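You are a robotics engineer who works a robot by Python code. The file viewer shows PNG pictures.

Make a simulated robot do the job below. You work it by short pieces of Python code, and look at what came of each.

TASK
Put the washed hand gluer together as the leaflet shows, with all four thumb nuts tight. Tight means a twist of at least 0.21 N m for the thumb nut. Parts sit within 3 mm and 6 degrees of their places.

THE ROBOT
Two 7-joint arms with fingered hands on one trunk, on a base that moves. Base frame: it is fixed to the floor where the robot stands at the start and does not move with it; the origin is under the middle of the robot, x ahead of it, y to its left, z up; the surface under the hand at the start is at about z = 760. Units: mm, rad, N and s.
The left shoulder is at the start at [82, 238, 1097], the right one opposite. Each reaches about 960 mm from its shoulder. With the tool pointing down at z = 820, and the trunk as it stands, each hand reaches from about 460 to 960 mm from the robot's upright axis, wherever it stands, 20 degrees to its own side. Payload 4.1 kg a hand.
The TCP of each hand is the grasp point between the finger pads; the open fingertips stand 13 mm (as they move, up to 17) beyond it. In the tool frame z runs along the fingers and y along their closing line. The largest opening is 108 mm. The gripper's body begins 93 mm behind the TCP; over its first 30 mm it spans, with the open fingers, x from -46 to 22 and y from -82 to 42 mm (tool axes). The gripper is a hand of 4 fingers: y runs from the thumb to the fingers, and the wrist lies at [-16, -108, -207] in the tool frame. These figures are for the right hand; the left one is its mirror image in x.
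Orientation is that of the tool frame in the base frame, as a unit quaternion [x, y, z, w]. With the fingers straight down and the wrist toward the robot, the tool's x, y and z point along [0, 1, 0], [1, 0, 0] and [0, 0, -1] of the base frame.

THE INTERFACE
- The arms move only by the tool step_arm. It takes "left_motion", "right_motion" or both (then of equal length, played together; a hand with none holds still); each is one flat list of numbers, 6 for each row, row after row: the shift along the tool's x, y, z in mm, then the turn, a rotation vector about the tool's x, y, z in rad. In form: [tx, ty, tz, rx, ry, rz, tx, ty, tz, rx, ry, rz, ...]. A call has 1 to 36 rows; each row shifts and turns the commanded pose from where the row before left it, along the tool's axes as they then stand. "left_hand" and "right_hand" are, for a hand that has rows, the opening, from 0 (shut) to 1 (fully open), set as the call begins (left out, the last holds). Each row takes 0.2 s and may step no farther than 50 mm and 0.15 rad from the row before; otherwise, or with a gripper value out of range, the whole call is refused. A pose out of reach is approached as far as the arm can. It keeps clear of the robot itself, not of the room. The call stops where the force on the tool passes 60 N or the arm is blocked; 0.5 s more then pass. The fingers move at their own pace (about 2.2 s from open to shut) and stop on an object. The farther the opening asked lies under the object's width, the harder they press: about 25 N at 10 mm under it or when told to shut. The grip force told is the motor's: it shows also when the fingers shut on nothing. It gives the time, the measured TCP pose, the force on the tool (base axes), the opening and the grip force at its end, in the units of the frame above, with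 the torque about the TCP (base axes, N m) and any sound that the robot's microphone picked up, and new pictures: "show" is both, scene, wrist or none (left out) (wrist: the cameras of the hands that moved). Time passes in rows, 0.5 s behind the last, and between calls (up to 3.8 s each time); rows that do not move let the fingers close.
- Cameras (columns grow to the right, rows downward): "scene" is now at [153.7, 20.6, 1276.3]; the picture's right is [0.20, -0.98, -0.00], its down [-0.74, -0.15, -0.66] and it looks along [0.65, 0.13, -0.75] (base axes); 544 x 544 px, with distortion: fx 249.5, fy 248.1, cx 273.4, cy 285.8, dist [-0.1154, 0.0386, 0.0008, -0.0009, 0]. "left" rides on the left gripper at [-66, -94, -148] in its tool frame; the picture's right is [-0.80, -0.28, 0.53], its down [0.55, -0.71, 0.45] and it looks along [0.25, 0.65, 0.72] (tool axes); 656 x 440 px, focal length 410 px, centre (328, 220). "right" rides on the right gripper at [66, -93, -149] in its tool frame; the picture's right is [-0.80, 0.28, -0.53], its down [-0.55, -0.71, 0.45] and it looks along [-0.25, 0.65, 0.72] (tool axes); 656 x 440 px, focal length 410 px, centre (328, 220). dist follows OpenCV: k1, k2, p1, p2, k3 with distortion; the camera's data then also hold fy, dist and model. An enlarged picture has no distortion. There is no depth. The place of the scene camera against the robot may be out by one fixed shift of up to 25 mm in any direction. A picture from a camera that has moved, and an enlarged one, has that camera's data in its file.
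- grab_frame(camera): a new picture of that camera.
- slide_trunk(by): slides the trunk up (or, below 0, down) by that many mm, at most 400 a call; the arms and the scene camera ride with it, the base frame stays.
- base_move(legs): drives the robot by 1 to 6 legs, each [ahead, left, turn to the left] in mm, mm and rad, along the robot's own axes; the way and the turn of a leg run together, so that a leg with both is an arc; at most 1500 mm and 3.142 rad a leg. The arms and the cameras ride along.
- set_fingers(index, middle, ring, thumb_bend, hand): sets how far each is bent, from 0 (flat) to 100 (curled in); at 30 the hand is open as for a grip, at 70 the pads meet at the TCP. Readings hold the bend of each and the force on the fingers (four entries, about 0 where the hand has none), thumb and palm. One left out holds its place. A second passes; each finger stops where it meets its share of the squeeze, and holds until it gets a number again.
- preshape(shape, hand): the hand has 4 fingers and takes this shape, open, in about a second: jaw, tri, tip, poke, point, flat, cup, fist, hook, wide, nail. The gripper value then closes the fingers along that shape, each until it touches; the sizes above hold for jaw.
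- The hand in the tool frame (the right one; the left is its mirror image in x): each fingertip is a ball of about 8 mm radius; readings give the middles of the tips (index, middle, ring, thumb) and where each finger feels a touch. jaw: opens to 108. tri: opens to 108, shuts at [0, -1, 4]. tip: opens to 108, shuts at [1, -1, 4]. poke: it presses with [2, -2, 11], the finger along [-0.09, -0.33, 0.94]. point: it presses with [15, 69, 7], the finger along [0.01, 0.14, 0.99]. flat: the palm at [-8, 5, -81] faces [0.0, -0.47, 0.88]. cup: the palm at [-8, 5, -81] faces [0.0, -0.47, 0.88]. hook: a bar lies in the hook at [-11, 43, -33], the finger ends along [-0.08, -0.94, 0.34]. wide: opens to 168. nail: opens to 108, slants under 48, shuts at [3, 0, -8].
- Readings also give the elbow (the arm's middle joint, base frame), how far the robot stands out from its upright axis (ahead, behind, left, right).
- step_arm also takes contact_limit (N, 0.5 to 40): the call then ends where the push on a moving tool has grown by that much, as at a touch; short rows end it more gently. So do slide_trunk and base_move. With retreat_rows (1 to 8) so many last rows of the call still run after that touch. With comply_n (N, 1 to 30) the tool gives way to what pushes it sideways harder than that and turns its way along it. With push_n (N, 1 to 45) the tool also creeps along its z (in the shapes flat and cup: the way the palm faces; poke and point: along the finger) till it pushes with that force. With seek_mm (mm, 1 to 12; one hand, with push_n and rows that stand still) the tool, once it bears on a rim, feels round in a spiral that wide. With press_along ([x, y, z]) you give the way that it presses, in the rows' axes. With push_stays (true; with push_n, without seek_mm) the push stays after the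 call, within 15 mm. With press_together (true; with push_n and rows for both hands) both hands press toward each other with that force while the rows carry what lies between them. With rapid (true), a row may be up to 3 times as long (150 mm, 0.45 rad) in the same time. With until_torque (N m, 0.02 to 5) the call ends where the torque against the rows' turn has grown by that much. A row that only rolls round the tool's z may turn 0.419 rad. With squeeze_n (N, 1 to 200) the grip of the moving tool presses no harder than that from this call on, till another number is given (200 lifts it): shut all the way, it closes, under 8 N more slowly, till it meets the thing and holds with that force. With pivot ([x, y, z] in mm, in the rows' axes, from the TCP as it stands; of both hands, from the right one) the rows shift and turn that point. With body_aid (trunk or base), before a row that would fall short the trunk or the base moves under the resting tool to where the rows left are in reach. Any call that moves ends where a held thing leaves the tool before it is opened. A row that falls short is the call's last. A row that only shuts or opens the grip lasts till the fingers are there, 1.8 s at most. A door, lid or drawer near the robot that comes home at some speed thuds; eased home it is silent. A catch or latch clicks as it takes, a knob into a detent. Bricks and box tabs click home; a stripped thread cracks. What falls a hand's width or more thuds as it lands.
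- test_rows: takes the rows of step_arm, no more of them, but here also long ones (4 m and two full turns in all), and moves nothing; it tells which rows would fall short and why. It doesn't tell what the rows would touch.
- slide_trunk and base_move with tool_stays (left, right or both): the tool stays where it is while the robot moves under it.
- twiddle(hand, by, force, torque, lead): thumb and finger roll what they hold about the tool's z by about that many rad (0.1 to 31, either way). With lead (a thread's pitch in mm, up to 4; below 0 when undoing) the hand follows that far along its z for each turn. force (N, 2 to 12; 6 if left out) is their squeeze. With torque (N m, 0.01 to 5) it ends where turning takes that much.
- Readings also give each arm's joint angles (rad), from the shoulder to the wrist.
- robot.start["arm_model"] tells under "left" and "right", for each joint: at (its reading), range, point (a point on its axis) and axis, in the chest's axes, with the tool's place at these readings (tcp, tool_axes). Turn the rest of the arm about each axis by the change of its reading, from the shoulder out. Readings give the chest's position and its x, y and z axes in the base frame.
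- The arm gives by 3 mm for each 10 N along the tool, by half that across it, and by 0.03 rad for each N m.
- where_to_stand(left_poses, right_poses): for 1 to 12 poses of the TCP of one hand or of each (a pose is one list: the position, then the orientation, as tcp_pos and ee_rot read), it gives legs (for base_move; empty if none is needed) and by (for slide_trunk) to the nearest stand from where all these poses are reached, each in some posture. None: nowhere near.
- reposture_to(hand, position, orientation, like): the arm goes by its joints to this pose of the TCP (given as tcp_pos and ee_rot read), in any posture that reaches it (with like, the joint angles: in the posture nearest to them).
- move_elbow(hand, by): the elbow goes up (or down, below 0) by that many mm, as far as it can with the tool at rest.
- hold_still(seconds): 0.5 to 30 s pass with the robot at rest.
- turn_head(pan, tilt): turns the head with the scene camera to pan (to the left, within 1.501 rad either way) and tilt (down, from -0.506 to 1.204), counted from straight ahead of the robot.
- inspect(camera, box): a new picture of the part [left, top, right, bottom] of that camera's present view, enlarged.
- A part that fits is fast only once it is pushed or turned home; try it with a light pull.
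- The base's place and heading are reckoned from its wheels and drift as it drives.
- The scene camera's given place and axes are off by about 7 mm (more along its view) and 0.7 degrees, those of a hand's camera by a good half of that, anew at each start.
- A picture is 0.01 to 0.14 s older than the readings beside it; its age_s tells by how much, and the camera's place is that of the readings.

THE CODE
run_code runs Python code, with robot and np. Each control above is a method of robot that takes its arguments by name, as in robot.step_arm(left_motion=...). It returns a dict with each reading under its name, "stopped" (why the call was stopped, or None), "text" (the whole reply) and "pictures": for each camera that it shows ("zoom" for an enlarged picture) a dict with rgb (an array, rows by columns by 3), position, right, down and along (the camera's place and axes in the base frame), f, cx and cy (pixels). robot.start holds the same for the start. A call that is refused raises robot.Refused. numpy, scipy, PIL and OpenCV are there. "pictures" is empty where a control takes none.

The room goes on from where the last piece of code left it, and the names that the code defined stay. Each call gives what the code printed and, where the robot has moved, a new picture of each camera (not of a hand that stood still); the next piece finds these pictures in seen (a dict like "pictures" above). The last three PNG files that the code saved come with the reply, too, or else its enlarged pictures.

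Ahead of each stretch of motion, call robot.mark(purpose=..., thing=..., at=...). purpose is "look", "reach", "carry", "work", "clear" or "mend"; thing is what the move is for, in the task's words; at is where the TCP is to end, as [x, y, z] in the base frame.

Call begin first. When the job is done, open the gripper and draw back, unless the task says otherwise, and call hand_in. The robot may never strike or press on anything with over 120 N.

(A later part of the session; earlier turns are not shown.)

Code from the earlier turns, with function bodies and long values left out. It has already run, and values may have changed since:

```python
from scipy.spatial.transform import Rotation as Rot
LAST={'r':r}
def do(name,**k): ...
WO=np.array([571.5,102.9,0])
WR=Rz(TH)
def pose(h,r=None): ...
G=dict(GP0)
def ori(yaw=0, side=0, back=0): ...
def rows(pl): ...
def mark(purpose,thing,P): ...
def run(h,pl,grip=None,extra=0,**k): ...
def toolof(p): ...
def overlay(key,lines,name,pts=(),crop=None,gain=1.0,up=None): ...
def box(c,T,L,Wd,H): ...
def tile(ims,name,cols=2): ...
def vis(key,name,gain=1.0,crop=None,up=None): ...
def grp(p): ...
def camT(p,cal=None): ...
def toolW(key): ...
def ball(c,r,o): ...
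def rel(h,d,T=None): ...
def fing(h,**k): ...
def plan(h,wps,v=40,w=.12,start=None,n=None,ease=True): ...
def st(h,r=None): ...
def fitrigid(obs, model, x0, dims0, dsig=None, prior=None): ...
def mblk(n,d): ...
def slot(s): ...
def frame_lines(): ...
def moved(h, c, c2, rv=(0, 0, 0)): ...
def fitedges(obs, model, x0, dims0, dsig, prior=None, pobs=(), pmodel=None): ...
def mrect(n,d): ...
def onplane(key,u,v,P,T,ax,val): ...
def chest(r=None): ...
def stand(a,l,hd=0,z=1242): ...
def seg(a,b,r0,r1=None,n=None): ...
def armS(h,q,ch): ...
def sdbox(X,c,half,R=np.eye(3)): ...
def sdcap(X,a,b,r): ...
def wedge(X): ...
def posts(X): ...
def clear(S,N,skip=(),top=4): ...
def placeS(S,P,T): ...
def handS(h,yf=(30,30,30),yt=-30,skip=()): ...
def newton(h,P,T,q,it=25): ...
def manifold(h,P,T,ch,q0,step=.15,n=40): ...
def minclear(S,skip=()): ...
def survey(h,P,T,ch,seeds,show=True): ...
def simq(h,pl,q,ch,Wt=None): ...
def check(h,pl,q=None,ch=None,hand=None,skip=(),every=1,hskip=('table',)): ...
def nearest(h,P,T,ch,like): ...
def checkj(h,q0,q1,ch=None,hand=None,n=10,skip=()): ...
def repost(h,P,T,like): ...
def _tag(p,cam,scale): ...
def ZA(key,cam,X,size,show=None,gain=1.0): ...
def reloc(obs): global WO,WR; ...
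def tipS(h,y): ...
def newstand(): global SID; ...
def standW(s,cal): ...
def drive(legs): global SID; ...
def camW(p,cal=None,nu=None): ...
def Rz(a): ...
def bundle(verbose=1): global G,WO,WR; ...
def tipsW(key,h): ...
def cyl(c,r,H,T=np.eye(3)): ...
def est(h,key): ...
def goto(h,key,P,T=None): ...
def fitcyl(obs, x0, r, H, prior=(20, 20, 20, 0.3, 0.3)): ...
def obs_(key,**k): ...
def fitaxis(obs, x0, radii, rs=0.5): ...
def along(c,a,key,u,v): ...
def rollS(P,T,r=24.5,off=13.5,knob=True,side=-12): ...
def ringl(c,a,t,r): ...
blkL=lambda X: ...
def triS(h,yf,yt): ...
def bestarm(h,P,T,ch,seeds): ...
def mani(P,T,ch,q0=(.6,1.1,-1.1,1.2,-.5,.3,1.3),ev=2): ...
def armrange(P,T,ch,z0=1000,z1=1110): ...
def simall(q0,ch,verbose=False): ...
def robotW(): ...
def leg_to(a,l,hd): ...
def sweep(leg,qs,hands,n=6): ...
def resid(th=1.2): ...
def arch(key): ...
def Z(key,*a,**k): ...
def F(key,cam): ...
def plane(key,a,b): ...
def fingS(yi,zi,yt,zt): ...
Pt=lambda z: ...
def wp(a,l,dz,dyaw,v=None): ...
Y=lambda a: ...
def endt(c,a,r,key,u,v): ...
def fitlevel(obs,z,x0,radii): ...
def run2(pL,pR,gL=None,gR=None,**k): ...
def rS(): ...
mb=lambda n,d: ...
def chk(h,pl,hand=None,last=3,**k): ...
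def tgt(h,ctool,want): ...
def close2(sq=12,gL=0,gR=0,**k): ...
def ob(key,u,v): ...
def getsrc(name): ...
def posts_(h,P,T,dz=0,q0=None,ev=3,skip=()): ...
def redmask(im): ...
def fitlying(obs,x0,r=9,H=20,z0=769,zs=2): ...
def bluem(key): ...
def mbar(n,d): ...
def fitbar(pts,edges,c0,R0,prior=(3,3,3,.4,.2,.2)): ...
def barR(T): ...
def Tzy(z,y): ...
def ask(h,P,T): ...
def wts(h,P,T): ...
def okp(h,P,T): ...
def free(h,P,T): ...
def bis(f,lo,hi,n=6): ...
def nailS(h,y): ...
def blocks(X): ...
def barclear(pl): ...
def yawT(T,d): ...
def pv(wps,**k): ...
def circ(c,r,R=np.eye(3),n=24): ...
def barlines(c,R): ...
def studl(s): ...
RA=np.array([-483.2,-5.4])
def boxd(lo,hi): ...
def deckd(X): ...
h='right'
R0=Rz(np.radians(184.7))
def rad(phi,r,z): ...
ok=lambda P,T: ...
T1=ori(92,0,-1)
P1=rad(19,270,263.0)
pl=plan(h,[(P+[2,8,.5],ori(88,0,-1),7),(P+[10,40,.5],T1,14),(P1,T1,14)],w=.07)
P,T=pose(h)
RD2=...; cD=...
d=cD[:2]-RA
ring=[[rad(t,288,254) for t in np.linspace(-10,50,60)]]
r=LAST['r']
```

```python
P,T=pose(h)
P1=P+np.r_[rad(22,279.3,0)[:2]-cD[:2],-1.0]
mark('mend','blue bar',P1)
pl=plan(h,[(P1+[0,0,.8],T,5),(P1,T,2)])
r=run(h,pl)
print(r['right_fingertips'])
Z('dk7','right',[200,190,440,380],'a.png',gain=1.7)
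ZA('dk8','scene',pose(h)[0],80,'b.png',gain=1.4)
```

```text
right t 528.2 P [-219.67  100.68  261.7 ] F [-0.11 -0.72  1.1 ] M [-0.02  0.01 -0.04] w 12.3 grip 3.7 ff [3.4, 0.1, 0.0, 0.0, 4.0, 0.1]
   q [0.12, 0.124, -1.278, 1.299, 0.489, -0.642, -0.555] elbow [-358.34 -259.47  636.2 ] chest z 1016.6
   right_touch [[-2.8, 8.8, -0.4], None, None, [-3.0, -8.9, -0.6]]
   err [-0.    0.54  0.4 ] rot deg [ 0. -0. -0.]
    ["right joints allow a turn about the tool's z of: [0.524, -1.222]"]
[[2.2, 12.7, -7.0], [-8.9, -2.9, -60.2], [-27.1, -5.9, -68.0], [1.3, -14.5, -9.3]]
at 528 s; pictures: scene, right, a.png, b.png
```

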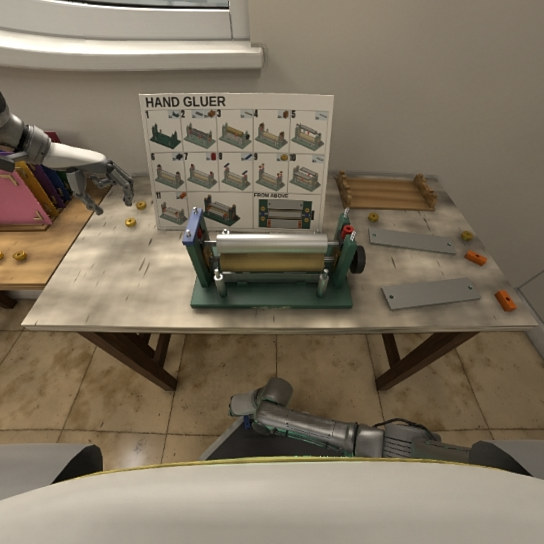

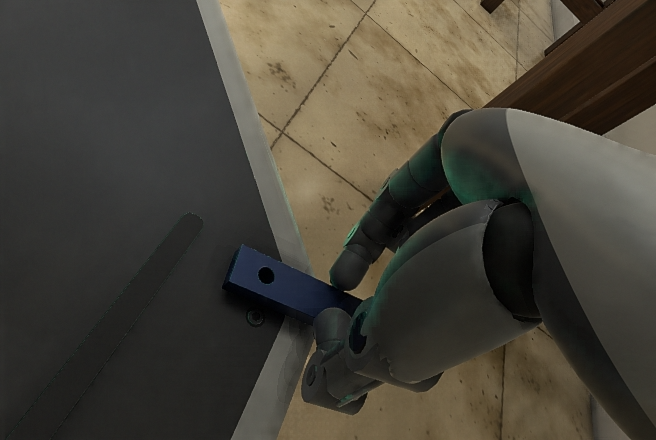

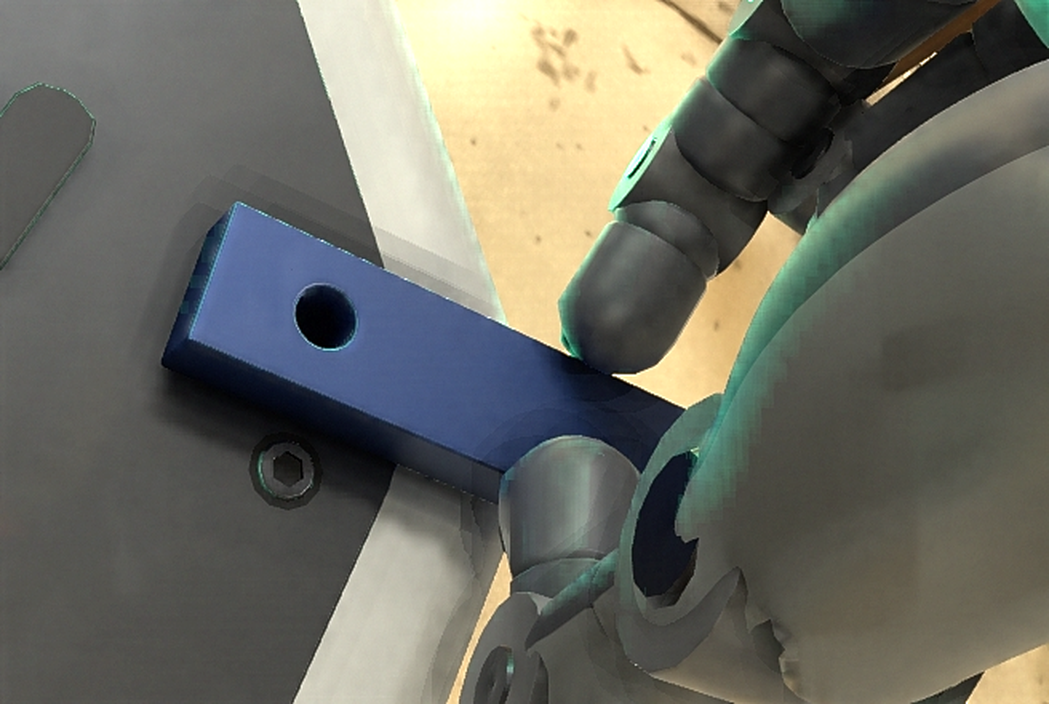

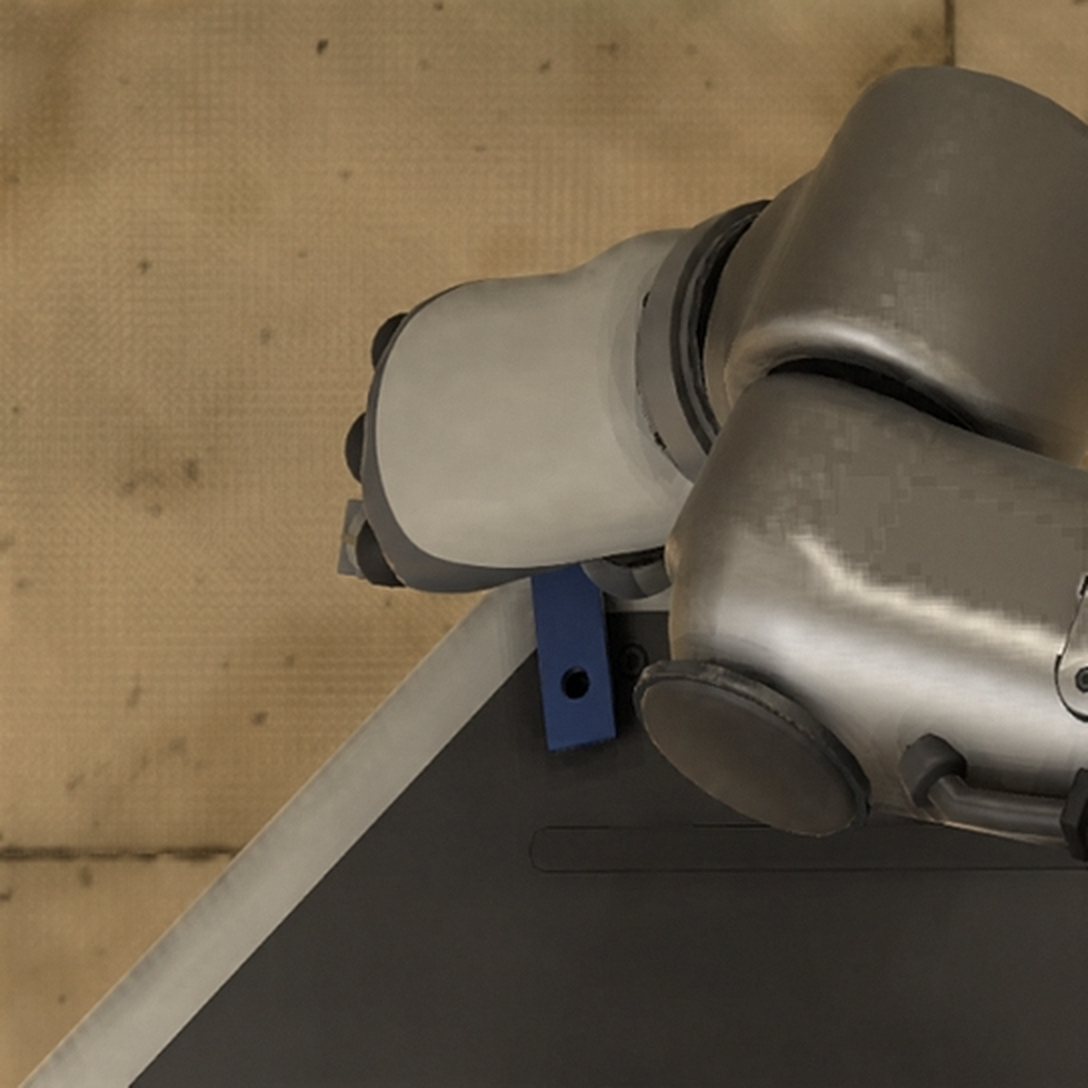

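```python
P,T=pose(h)
cD,RD2=fitbar([('dk7','hole',325,316),('dk7','ct',237,202),('dk7','ci',187,339),('dk7','cib',161,363),('dk8','hole',575,682),('dk8','ct',549,749),('dk8','ci',616,737)],[('dk7','ct',560,350),('dk7','ci',500,474),('dk7','ct',680,408),('dk7','cib',495,502),('dk8','ct',532,578),('dk8','ci',601,590)],np.r_[P[:2],262.5],R0,(10,10,3,.2,.02,.2))
d=cD[:2]-RA;hd=np.degrees(np.arctan2(-RD2[1,0],-RD2[0,0]));print('r',np.linalg.norm(d),'phi',np.degrees(np.arctan2(d[1],d[0])),'head',hd)
TG=ori(90+hd);PG=np.r_[cD[:2]+28.5*np.array([np.cos(np.radians(hd)),np.sin(np.radians(hd))]),261.6]
print(PG,np.linalg.norm(PG[:2]-RA))
mark('mend','blue bar',PG+[0,0,25])
pl=plan(h,[(P+[0,0,9],T,6),(PG+[0,0,25],TG,15)])
r=run(h,[pl[0]]*3+pl,grip=0.3)
r=do('preshape',shape='tri',hand=h)
Z('dk9','right',[170,190,440,400],'a.png',gain=1.7)
ZA('dk10','scene',cD,80,'b.png',gain=1.4)
```

```text
centre [-225.21   97.7   266.85] roll/pitch/yaw [-2.82  0.16  4.76] sd [0.09 0.13 0.3 ] [1.03 0.55 0.24] rms 1.66
r 277.8318929607382 phi 21.78327076083496 head 9.45037179448988
[-197.09  102.38  261.6 ] 305.7348084390823
right t 531.4 P [-196.13  102.99  286.2 ] F [0.54 0.96 0.1 ] M [ 0.01 -0.04  0.02] w 32.5 grip 0.0 ff [0.1, 0.0, 0.0, 0.0, 0.0, 0.0]
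   q [0.246, 0.166, -1.33, 1.37, 0.672, -0.703, -0.653] elbow [-309.26 -272.75  645.7 ] chest z 1016.6
   err [ 0.96  0.61 -0.4 ] rot deg [ 0.   -0.    0.17]
    ["right joints allow a turn about the tool's z of: [0.698, -1.396]"]
at 532 s; pictures: scene, right, a.png, b.png
```

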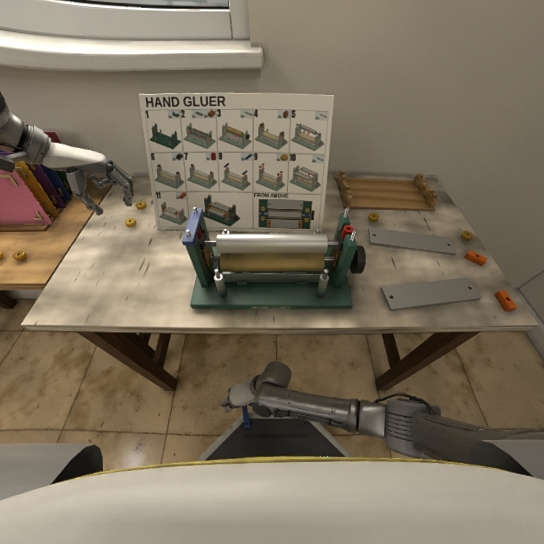

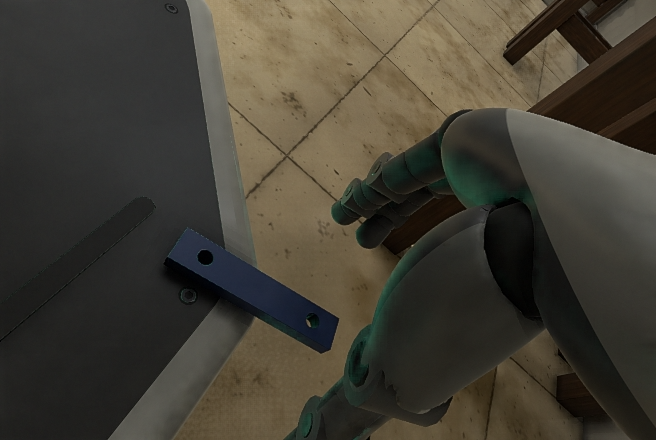

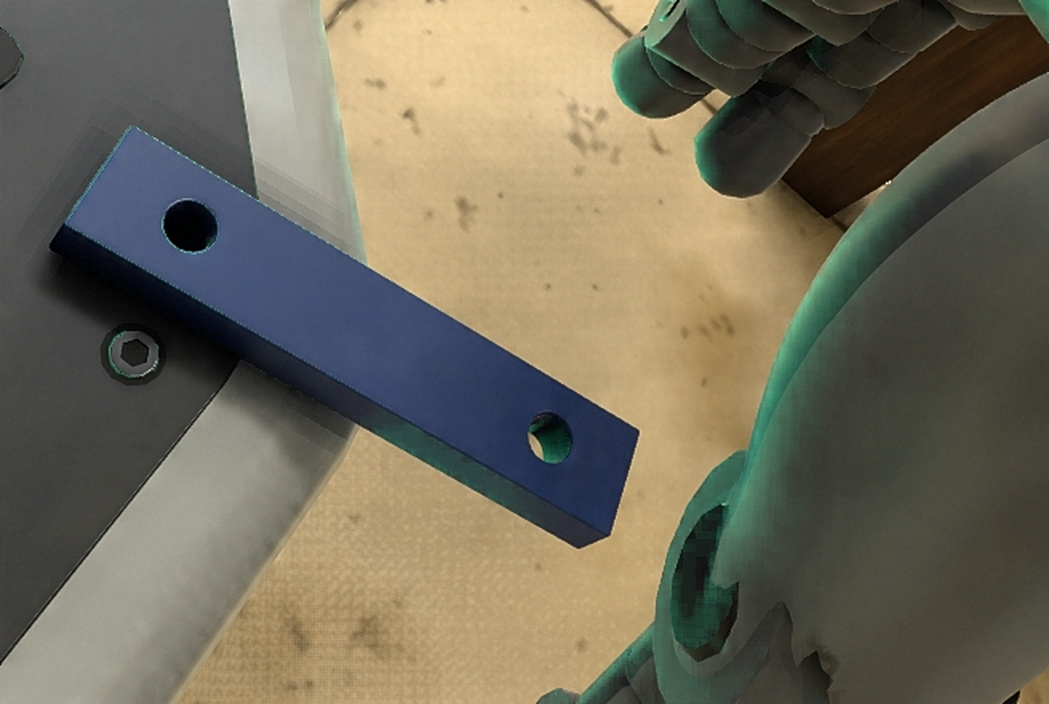

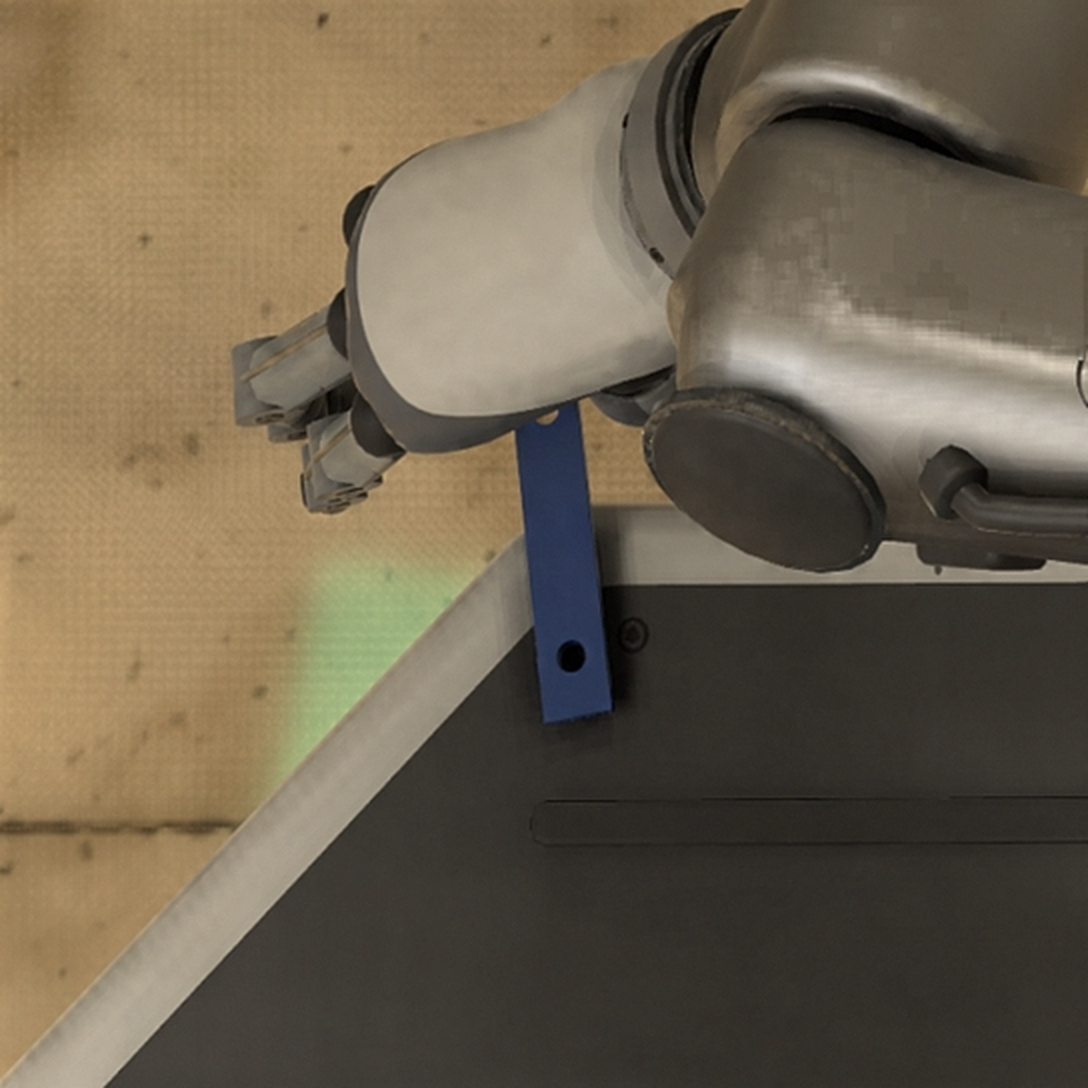

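```python
p9=[('dk9','hole',190,226),('dk9','hole2',549,437),('dk9','ct',133,126),('dk9','ci',64,224),('dk9','cib',49,248),('dk9','dt',639,431),('dk9','di',609,534),('dk9','dib',579,548)]
c1,R1=fitbar(p9,[],[-224,99,262.5],R0,(10,10,10,.01,.01,.2))
c2,R2=fitbar(p9,[],[-224,99,262.5],R0,(10,10,.05,.01,.01,.2))
c3,R3=fitbar(p9+[('dk10','hole',571,655),('dk10','ct',543,722),('dk10','ci',611,711)],[('dk10','ct',515,432),('dk10','ci',577,405)],[-224,99,262.5],R0,(10,10,10,.01,.01,.2))
print(pose(h)[0],LAST['r']['right_fingertips'])
```

```text
centre [-226.08   99.08  263.02] roll/pitch/yaw [-0.03 -0.02  5.28] sd [0.09 0.25 0.44] [0.5  0.46 0.26] rms 0.44
centre [-226.08   99.36  262.51] roll/pitch/yaw [-0.03  0.36  5.08] sd [0.09 0.09 0.05] [0.5  0.33 0.2 ] rms 0.49
centre [-225.5    99.42  262.65] roll/pitch/yaw [-0.18 -0.86  5.5 ] sd [0.07 0.09 0.21] [0.5  0.24 0.11] rms 2.09
[-196.12  102.77  286.  ] [[9.9, 59.5, 3.8], [-9.6, 54.8, 3.7], [-27.0, -7.4, -59.8], [-7.0, -58.9, 3.1]]
at 532 s; pictures: none, as the robot has not moved
```

```python
hd=10.0;TG=ori(90+hd);PG=np.r_[np.array([-226,99.3])+29.3*np.array([np.cos(np.radians(hd)),np.sin(np.radians(hd))]),261.7]
mark('mend','blue bar',PG)
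pl=plan(h,[(PG+[0,0,12],TG,3.5),(PG,TG,3.5)])
r=run(h,pl,grip=0.28,contact_limit=5)
print(r['right_fingertips'])
Z('dk11','right',[170,170,440,380],'a.png',gain=1.7)
```

```text
right t 534.7 P [-198.26  103.63  262.1 ] F [-0.18  0.08  0.4 ] M [-0.   -0.01  0.02] w 32.0 grip 0.0 ff [0.0, 0.0, 0.0, 0.0, 0.0, 0.0]
   q [0.264, 0.131, -1.353, 1.255, 0.744, -0.632, -0.724] elbow [-302.9  -261.36  647.7 ] chest z 1016.6
   err [-1.11 -0.76  0.4 ] rot deg [0.14 0.21 0.02]
    ["right joints allow a turn about the tool's z of: [0.0, 0.0]"]
[[8.7, 22.3, 4.4], [-10.8, 22.5, 4.3], [-27.0, -7.4, -59.8], [-0.8, -22.9, 2.6]]
at 535 s; pictures: scene, right, a.png
```

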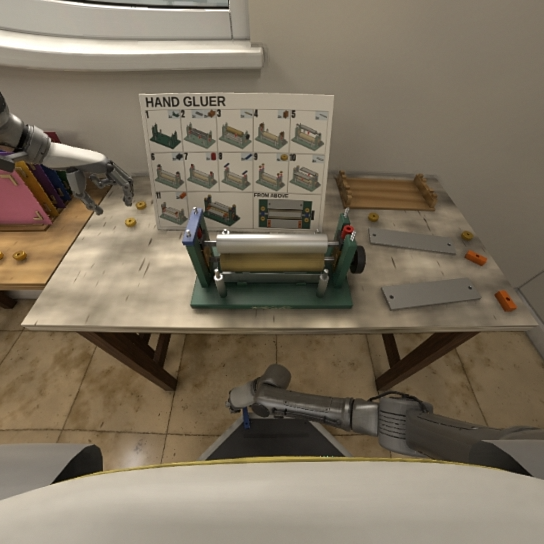

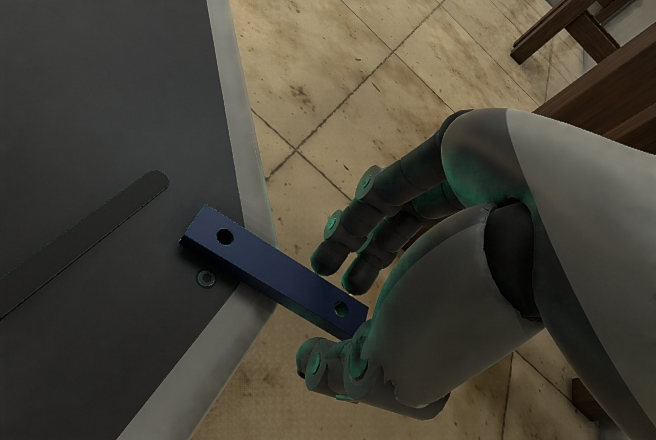

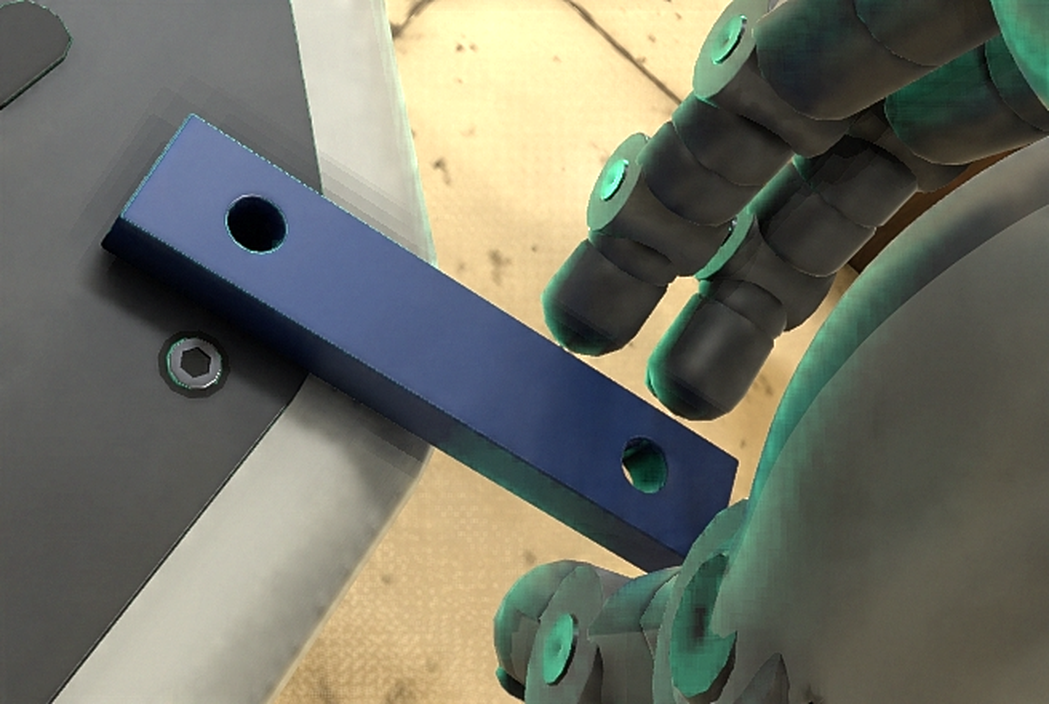

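```python
P,T=pose(h)
c1,R1=fitbar([('dk11','hole',256,224),('dk11','hole2',644,464),('dk11','ct',192,114),('dk11','ci',119,216),('dk11','cib',101,247),('dk11','dt',738,462)],[('dk11','ci',686,558),('dk11','cib',645,570)],[-226,99.3,262.6],R0,(10,10,10,.01,.01,.2))
print(T.T@(c1-P),T.T@R1[:,0], 'end',T.T@(c1-43.6*R1[:,0]-P))
```

```text
centre [-224.85  100.4   264.12] roll/pitch/yaw [-0.19 -0.08  5.09] sd [0.09 0.29 0.46] [0.5  0.46 0.3 ] rms 0.5
[26.76  1.46 -1.93] [1. 0. 0.] end [-16.84   1.28  -2.02]
at 535 s; pictures: none, as the robot has not moved
```

```python
r=run(h,[pose(h)],grip=0,extra=1,squeeze_n=13)
print(r['right_fingertips'])
Z('dk12','right',[170,170,440,380],'a.png',gain=1.7)
```

```text
right t 536.0 P [-198.08  103.77  261.8 ] F [-0.18  0.08  0.7 ] M [ 0.03 -0.03 -0.01] w 13.9 grip 13.3 ff [2.9, 2.0, 0.0, 0.1, 4.7, 0.0]
   q [0.264, 0.129, -1.353, 1.253, 0.745, -0.63, -0.724] elbow [-302.9  -261.36  647.7 ] chest z 1016.5
   right_touch [[10.1, 7.4, 4.2], [-9.2, 8.4, 4.0], None, [-0.8, -11.1, 2.5]]
   err [ 0.17  0.14 -0.3 ] rot deg [ 0.11 -0.01 -0.  ]
    ["right joints allow a turn about the tool's z of: [0.175, 0.0]"]
[[9.9, 13.2, 4.2], [-11.0, 12.7, 3.6], [-27.1, -6.7, -60.9], [-0.4, -16.6, 2.7]]
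at 536 s; pictures: scene, right, a.png
```

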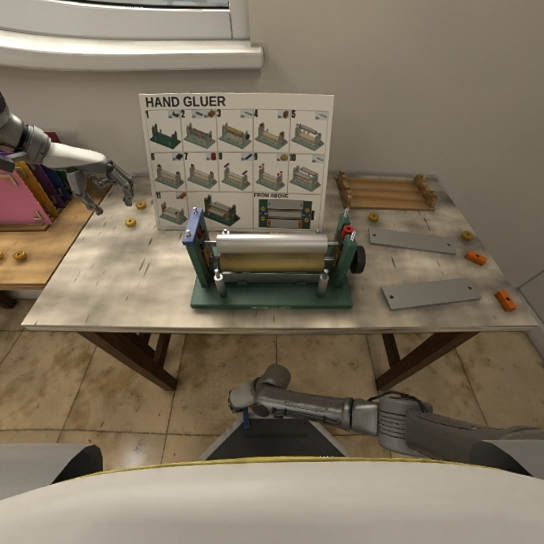

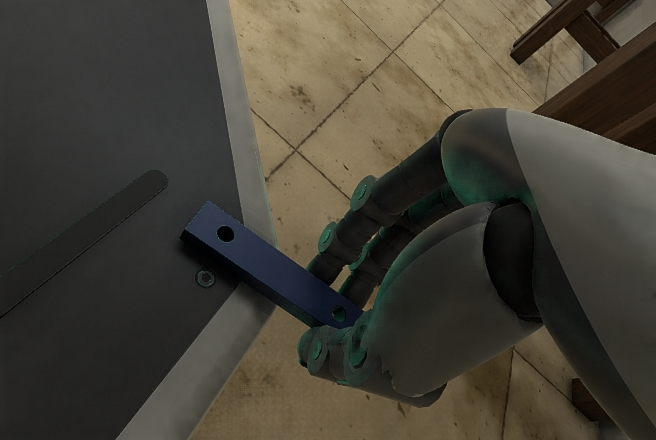

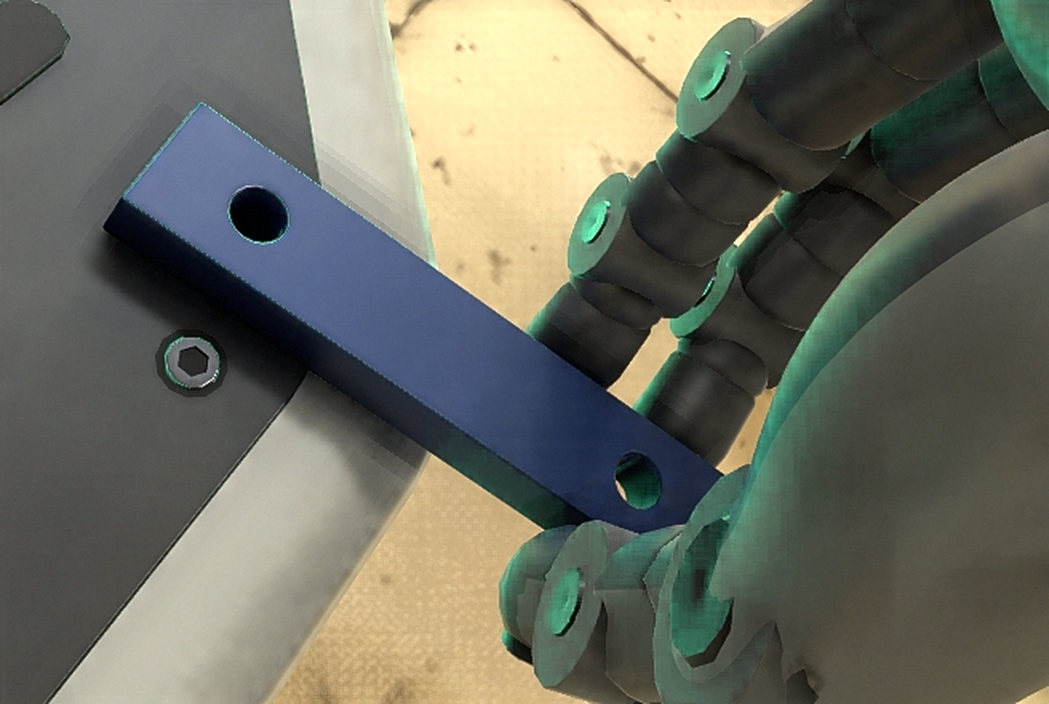

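```python
P,T=pose(h)
P1=P+[-25,-25,22]
mark('mend','blue bar',P1)
pl=plan(h,[(P+[0,0,10],T,5),(P1,T,12)])
r=run(h,[pl[0]]*2+pl)
print(r['right_fingertips'])
Z('dk13','right',[170,170,440,380],'a.png',gain=1.7)
```

```text
right t 538.5 P [-223.07   81.26  283.9 ] F [-0.98  0.01 -0.7 ] M [-0.04 -0.04  0.  ] w 12.9 grip 13.5 ff [5.8, 5.9, 0.0, 0.0, 11.7, 0.0]
   q [0.195, 0.227, -1.346, 1.44, 0.641, -0.693, -0.651] elbow [-326.02 -299.41  644.5 ] chest z 1016.6
   right_touch [[9.2, 8.1, 4.7], [-9.4, 7.3, 4.7], None, [-0.5, -10.5, 3.8]]
   err [0.02 2.49 0.1 ] rot deg [ 0.  0. -0.]
    ["right joints allow a turn about the tool's z of: [0.873, -1.745]"]
[[9.0, 13.2, 5.1], [-9.4, 13.0, 4.3], [-27.0, -5.0, -71.6], [-0.1, -16.6, 2.8]]
at 539 s; pictures: scene, right, a.png
```

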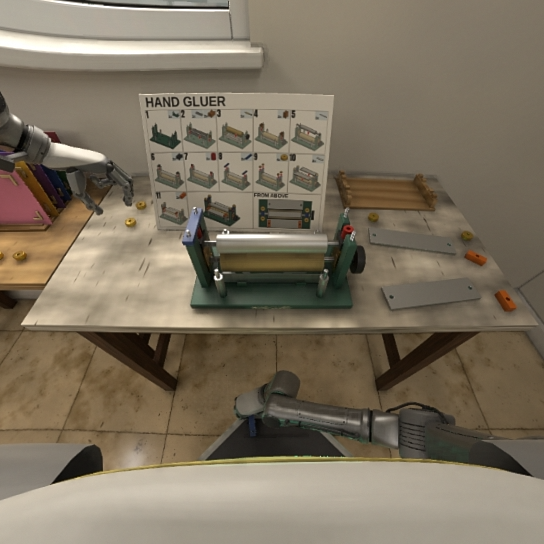

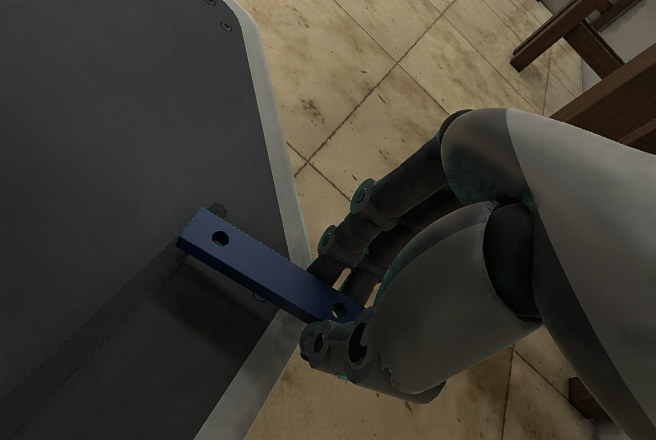

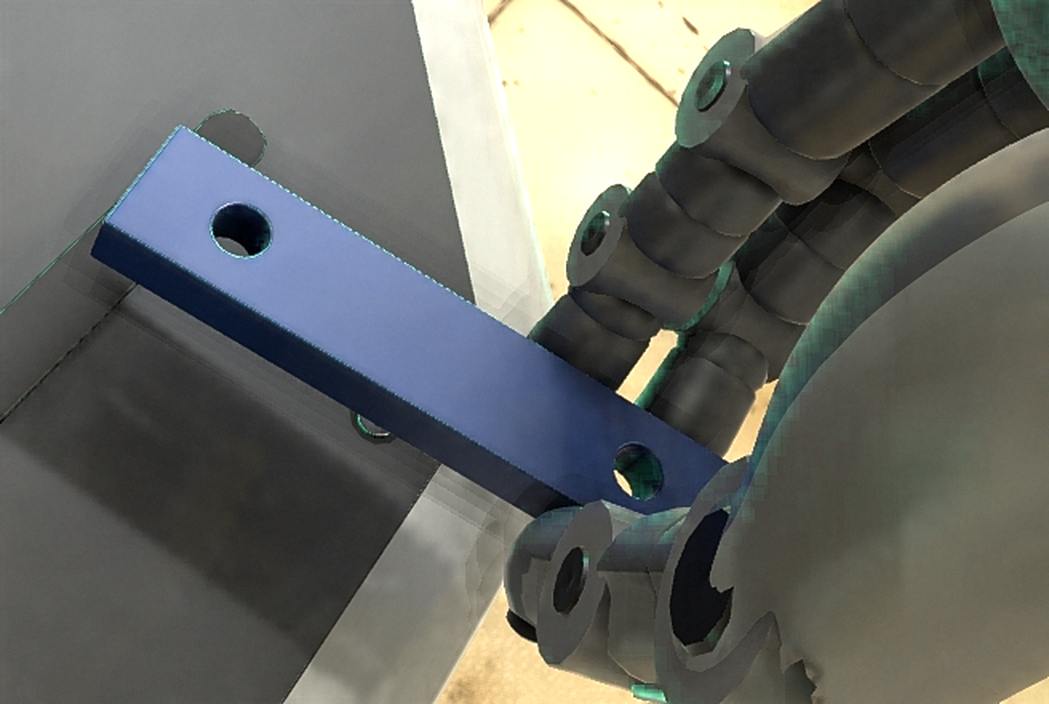

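```python
P,T=pose(h)
c1,R1=fitbar([('dk13','hole',240,229),('dk13','hole2',638,471),('dk13','ct',181,126),('dk13','ci',106,221),('dk13','cib',90,252)],[('dk13','ci',580,504),('dk13','cib',533,515),('dk13','ct',726,461)],P+T@[26.7,0,-1],Rz(np.radians(190)),(3,3,3,.2,.1,.2))
CB2=T.T@(c1-P);RB2=T.T@R1;print(CB2,np.degrees(Rot.from_matrix(np.diag([1,-1,-1.]).T@RB2).as_rotvec()))
P1=np.array([-280,-200,345.])
mark('carry','blue bar',P1)
pl=plan(h,[((-262,-20,318),ori(97),25),(P1,ori(95),30)])
print(robot.test_rows(right_motion=rows(pl))['text'].split('\n')[0])
r=run(h,pl)
mark('carry','blue bar',P1+[0,0,280])
r=do('slide_trunk',by=280.,tool_stays='left');st('left',r);st('right',r);print(r['stopped'],r['right_fingertips'])
Z('dk14','right',[170,170,440,380],'a.png',gain=1.7)
```

```text
centre [-250.84   75.18  283.45] roll/pitch/yaw [ 0.31  4.38 -2.45] sd [0.14 0.3  0.49] [0.98 1.02 0.64] rms 0.38
[28.4  -1.15  0.52] [ 0.6   4.54 -2.46]
every row is in reach
right t 541.6 P [-282.02 -201.77  347.8 ] F [-0.1   1.47 -1.  ] M [-0.03 -0.01  0.  ] w 12.6 grip 12.7 ff [6.3, 5.4, 0.1, 0.0, 11.8, 0.0]
   q [0.017, 0.949, -1.288, 1.976, 0.775, -0.504, -0.759] elbow [-399.79 -537.02  765.4 ] chest z 1016.0
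   right_touch [[10.2, 8.2, 3.7], [-8.7, 7.1, 4.0], None, [-1.0, -10.2, 3.2]]
   err [-2.02 -1.77  2.8 ] rot deg [ 0.25  0.07 -0.02]
    ["right joints allow a turn about the tool's z of: [1.571, -3.84]"]
left t 546.5 P [132.23 375.36 850.5 ] F [ 0.28 -0.35 -0.1 ] M [-0.01 -0.02  0.  ] w 47.0 grip 0.0 ff [0.1, 0.1, 0.0, 0.0, 0.0, 0.0]
   q [1.141, 1.244, -1.7, 1.607, 2.171, -0.37, -0.871] elbow [-162.72  539.34 1290.4 ] chest z 1293.4
right t 546.5 P [-281.48 -203.    627.9 ] F [ 0.04  0.09 -0.9 ] M [ 0.02 -0.04 -0.02] w 13.0 grip 13.3 ff [5.9, 6.2, 0.1, 0.0, 12.1, 0.0]
   q [0.009, 0.948, -1.278, 1.981, 0.777, -0.513, -0.764] elbow [-399.9 -536.3 1044.1] chest z 1293.4
   right_touch [[9.9, 7.3, 3.0], [-9.1, 7.1, 3.3], None, [-0.7, -10.4, 3.2]]
None [[9.8, 13.3, 3.9], [-9.4, 13.0, 4.3], [-27.0, -5.0, -71.6], [-0.1, -16.6, 2.8]]
at 546 s; pictures: scene, right, a.png
```

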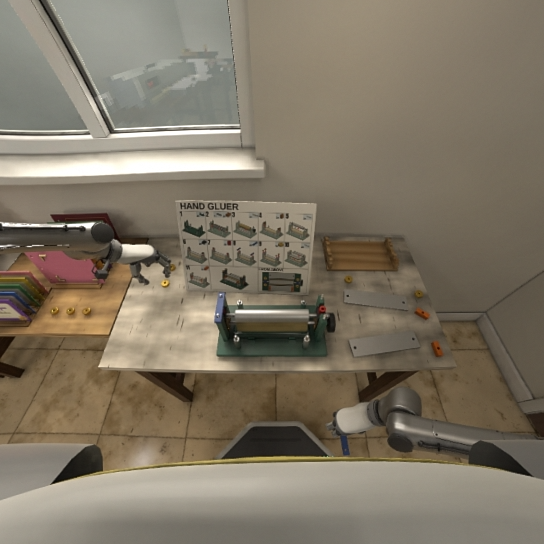

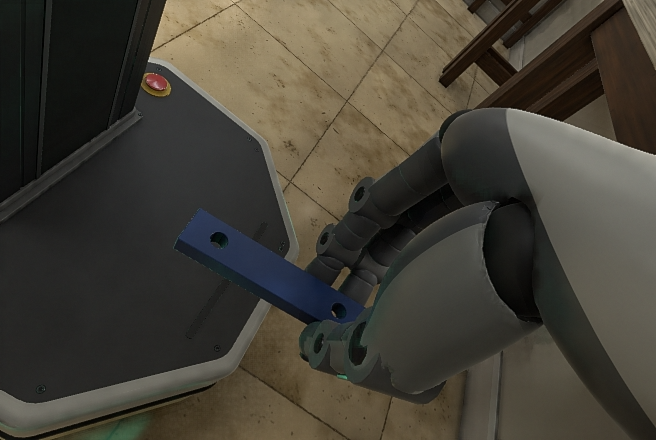

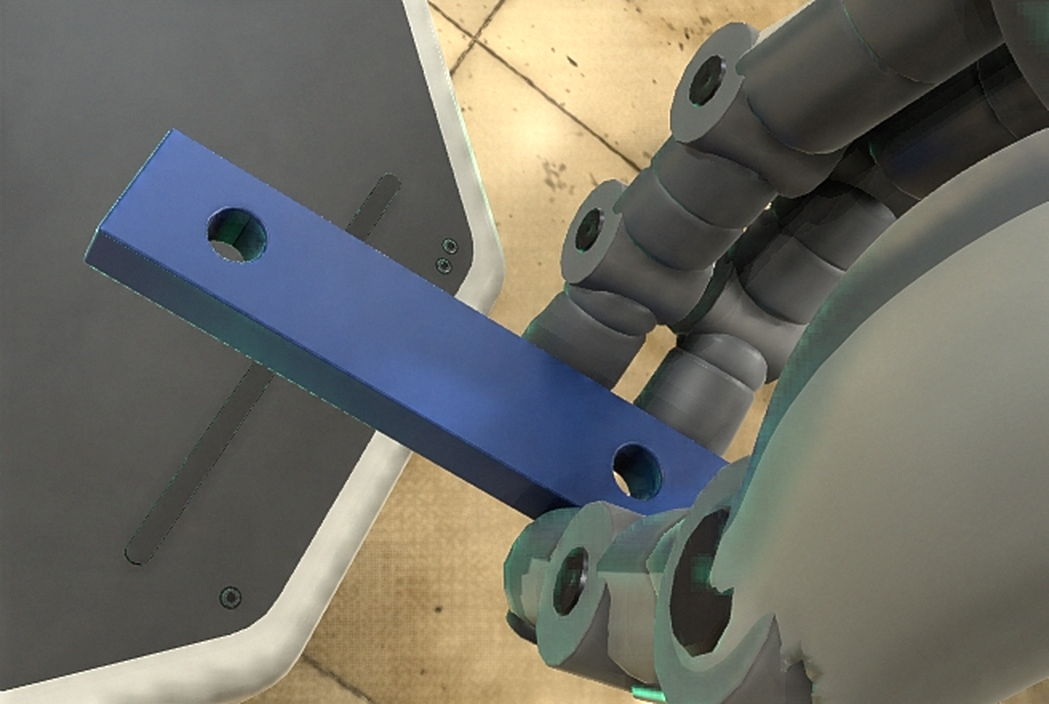

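```python
P,T=pose(h)
c1,R1=fitbar([('dk14','hole',237,234),('dk14','hole2',637,471),('dk14','ct',173,129),('dk14','ci',99,228),('dk14','cib',84,260)],[('dk14','ci',580,506),('dk14','cib',533,517),('dk14','ct',726,463)],P+T@CB2,T@RB2,(3,3,3,.2,.1,.2))
CB2=T.T@(c1-P);RB2=T.T@R1;print(CB2,np.degrees(Rot.from_matrix(np.diag([1,-1,-1.]).T@RB2).as_rotvec()))
Rt2=Rz(np.pi+G['gyaw']);TB2=Rt2@RB2.T;PB2=np.r_[slot('R')[:2],935.]-TB2@CB2;print(PB2,TB2.round(2))
CB,RB=CB2,RB2
pl=plan(h,[((-280,-300,700),ori(93)),((-245,-405,815),ori(88)),((-130,-395,880),ori(85)),((-20,-290,940),TB2),(PB2+[0,-45,12],TB2,25),(PB2+[0,-8,9],TB2,15),(PB2,TB2,8)],v=42)
q=check(h,pl,hand=triS(h,14,-16),every=2,hskip=());print(barclear(pl))
print(robot.test_rows(right_motion=rows(pl))['text'].split('\n')[0])
```

```text
centre [-310.14 -205.48  626.79] roll/pitch/yaw [ 0.33 -1.6   1.76] sd [0.12 0.32 0.53] [0.99 0.99 0.63] rms 0.32
[28.77  0.02  1.14] [ 0.96  2.92 -0.72]
[  14.8  -127.39  934.68] [[-1.   -0.   -0.05]
 [-0.    1.    0.02]
 [ 0.05  0.02 -1.  ]]
0 [-281. -203.  628.] [ 0.01  0.95 -1.28  1.98  0.78 -0.51 -0.76] lim4 0.53 el [-401. -537. 1046.] (92, 'wrist', 'table') (84, 'palm', 'table') 
2 [-281. -247.  657.] [ 0.02  1.09 -1.28  2.07  0.85 -0.47 -0.79] lim4 0.45 el [-398. -569. 1090.] (111, 'wrist', 'table') (90, 'palm', 'table') 
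4 [-280. -309.  708.] [ 0.06  1.32 -1.31  2.18  1.03 -0.37 -0.88] lim4 0.33 el [-389. -606. 1169.] (149, 'wrist', 'table') (100, 'palm', 'table') 
6 [-269. -369.  761.] [ 0.23  1.54 -1.4   2.25  1.46 -0.28 -1.17] lim4 0.26 el [-369. -624. 1256.] (190, 'wrist', 'table') (100, 'curled', 'table') 
8 [-239. -405.  823.] [ 0.31  1.7  -1.31  2.28  1.93 -0.36 -1.47] lim4 0.23 el [-370. -625. 1322.] (237, 'wrist', 'table') (100, 'middle', 'table') 
10 [-169. -400.  862.] [ 0.44  1.7  -1.23  2.25  1.99 -0.49 -1.34] lim4 0.26 el [-354. -623. 1329.] (262, 'wrist', 'table') (92, 'middle', 'table') 
12 [-100. -382.  898.] [ 0.59  1.63 -1.16  2.19  2.01 -0.65 -1.21] lim4 0.32 el [-326. -619. 1318.] (297, 'wrist', 'table') (126, 'index', 'table') 
14 [ -46. -331.  929.] [ 0.73  1.51 -1.13  2.16  1.96 -0.78 -1.03] lim4 0.35 el [-280. -608. 1295.] (324, 'wrist', 'posts') (157, 'index', 'table') 
16 [ -15. -279.  941.] [ 0.83  1.38 -1.14  2.13  1.9  -0.83 -0.88] lim4 0.38 el [-237. -590. 1274.] (300, 'wrist', 'posts') (124, 'middle', 'posts') 
18 [   3. -235.  945.] [ 0.89  1.28 -1.16  2.13  1.81 -0.83 -0.74] lim4 0.38 el [-205. -572. 1258.] (274, 'wrist', 'posts') (82, 'middle', 'posts') 
20 [  14. -188.  947.] [ 0.94  1.18 -1.19  2.13  1.71 -0.83 -0.61] lim4 0.38 el [-175. -551. 1244.] (247, 'wrist', 'posts') (44, 'middle', 'posts') 
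22 [  15. -155.  946.] [ 0.96  1.12 -1.21  2.14  1.63 -0.82 -0.5 ] lim4 0.37 el [-157. -535. 1233.] (228, 'wrist', 'posts') (21, 'middle', 'posts') 
24 [  15. -132.  942.] [ 0.97  1.07 -1.23  2.14  1.57 -0.82 -0.44] lim4 0.38 el [-145. -522. 1224.] (213, 'wrist', 'posts') (16, 'middle', 'posts') 
26 [  15. -127.  935.] [ 0.96  1.05 -1.24  2.13  1.55 -0.81 -0.43] lim4 0.39 el [-143. -518. 1218.] (205, 'wrist', 'posts') (12, 'middle', 'posts') 
[215, 212, 211, 216, 226, 241, 258, 274, 277, 266, 258, 255, 233, 207, 180, 155, 136, 119, 98, 76, 54, 38, 27, 20, 17, 13, 12]
every row is in reach
at 546 s; pictures: scene
```

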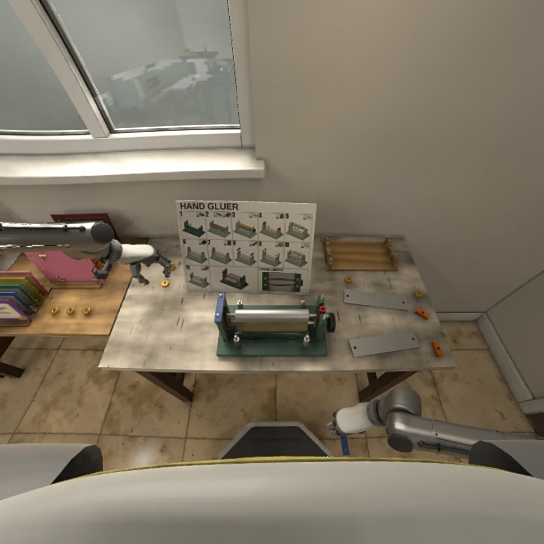

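```python
mark('carry','blue bar',PB2)
r=run(h,pl)
print(r['right_fingertips'])
Z('b2h','right',[130,180,420,400],'a.png',gain=1.3)
ZA('b2s','scene',np.array([-12,-122,905.]),90,'b.png')
```

```text
right t 552.2 P [  14.85 -125.64  935.  ] F [ 0.06  0.85 -1.8 ] M [ 0.04 -0.03  0.  ] w 12.7 grip 12.7 ff [6.0, 5.4, 0.0, 0.0, 11.6, 0.1]
   q [0.972, 1.063, -1.253, 2.147, 1.534, -0.796, -0.415] elbow [-143.71 -518.39 1222.  ] chest z 1294.9
   right_touch [[10.5, 7.7, 5.0], [-10.3, 7.5, 3.9], None, [0.0, -10.0, 3.2]]
   err [0.05 1.74 0.32] rot deg [ 0.09 -0.09 -0.1 ]
    ["right joints allow a turn about the tool's z of: [2.793, -3.142]"]
[[8.9, 12.9, 4.8], [-9.6, 13.2, 3.8], [-27.0, -5.0, -71.6], [-0.1, -16.6, 2.8]]
at 552 s; pictures: scene, right, a.png, b.png
```

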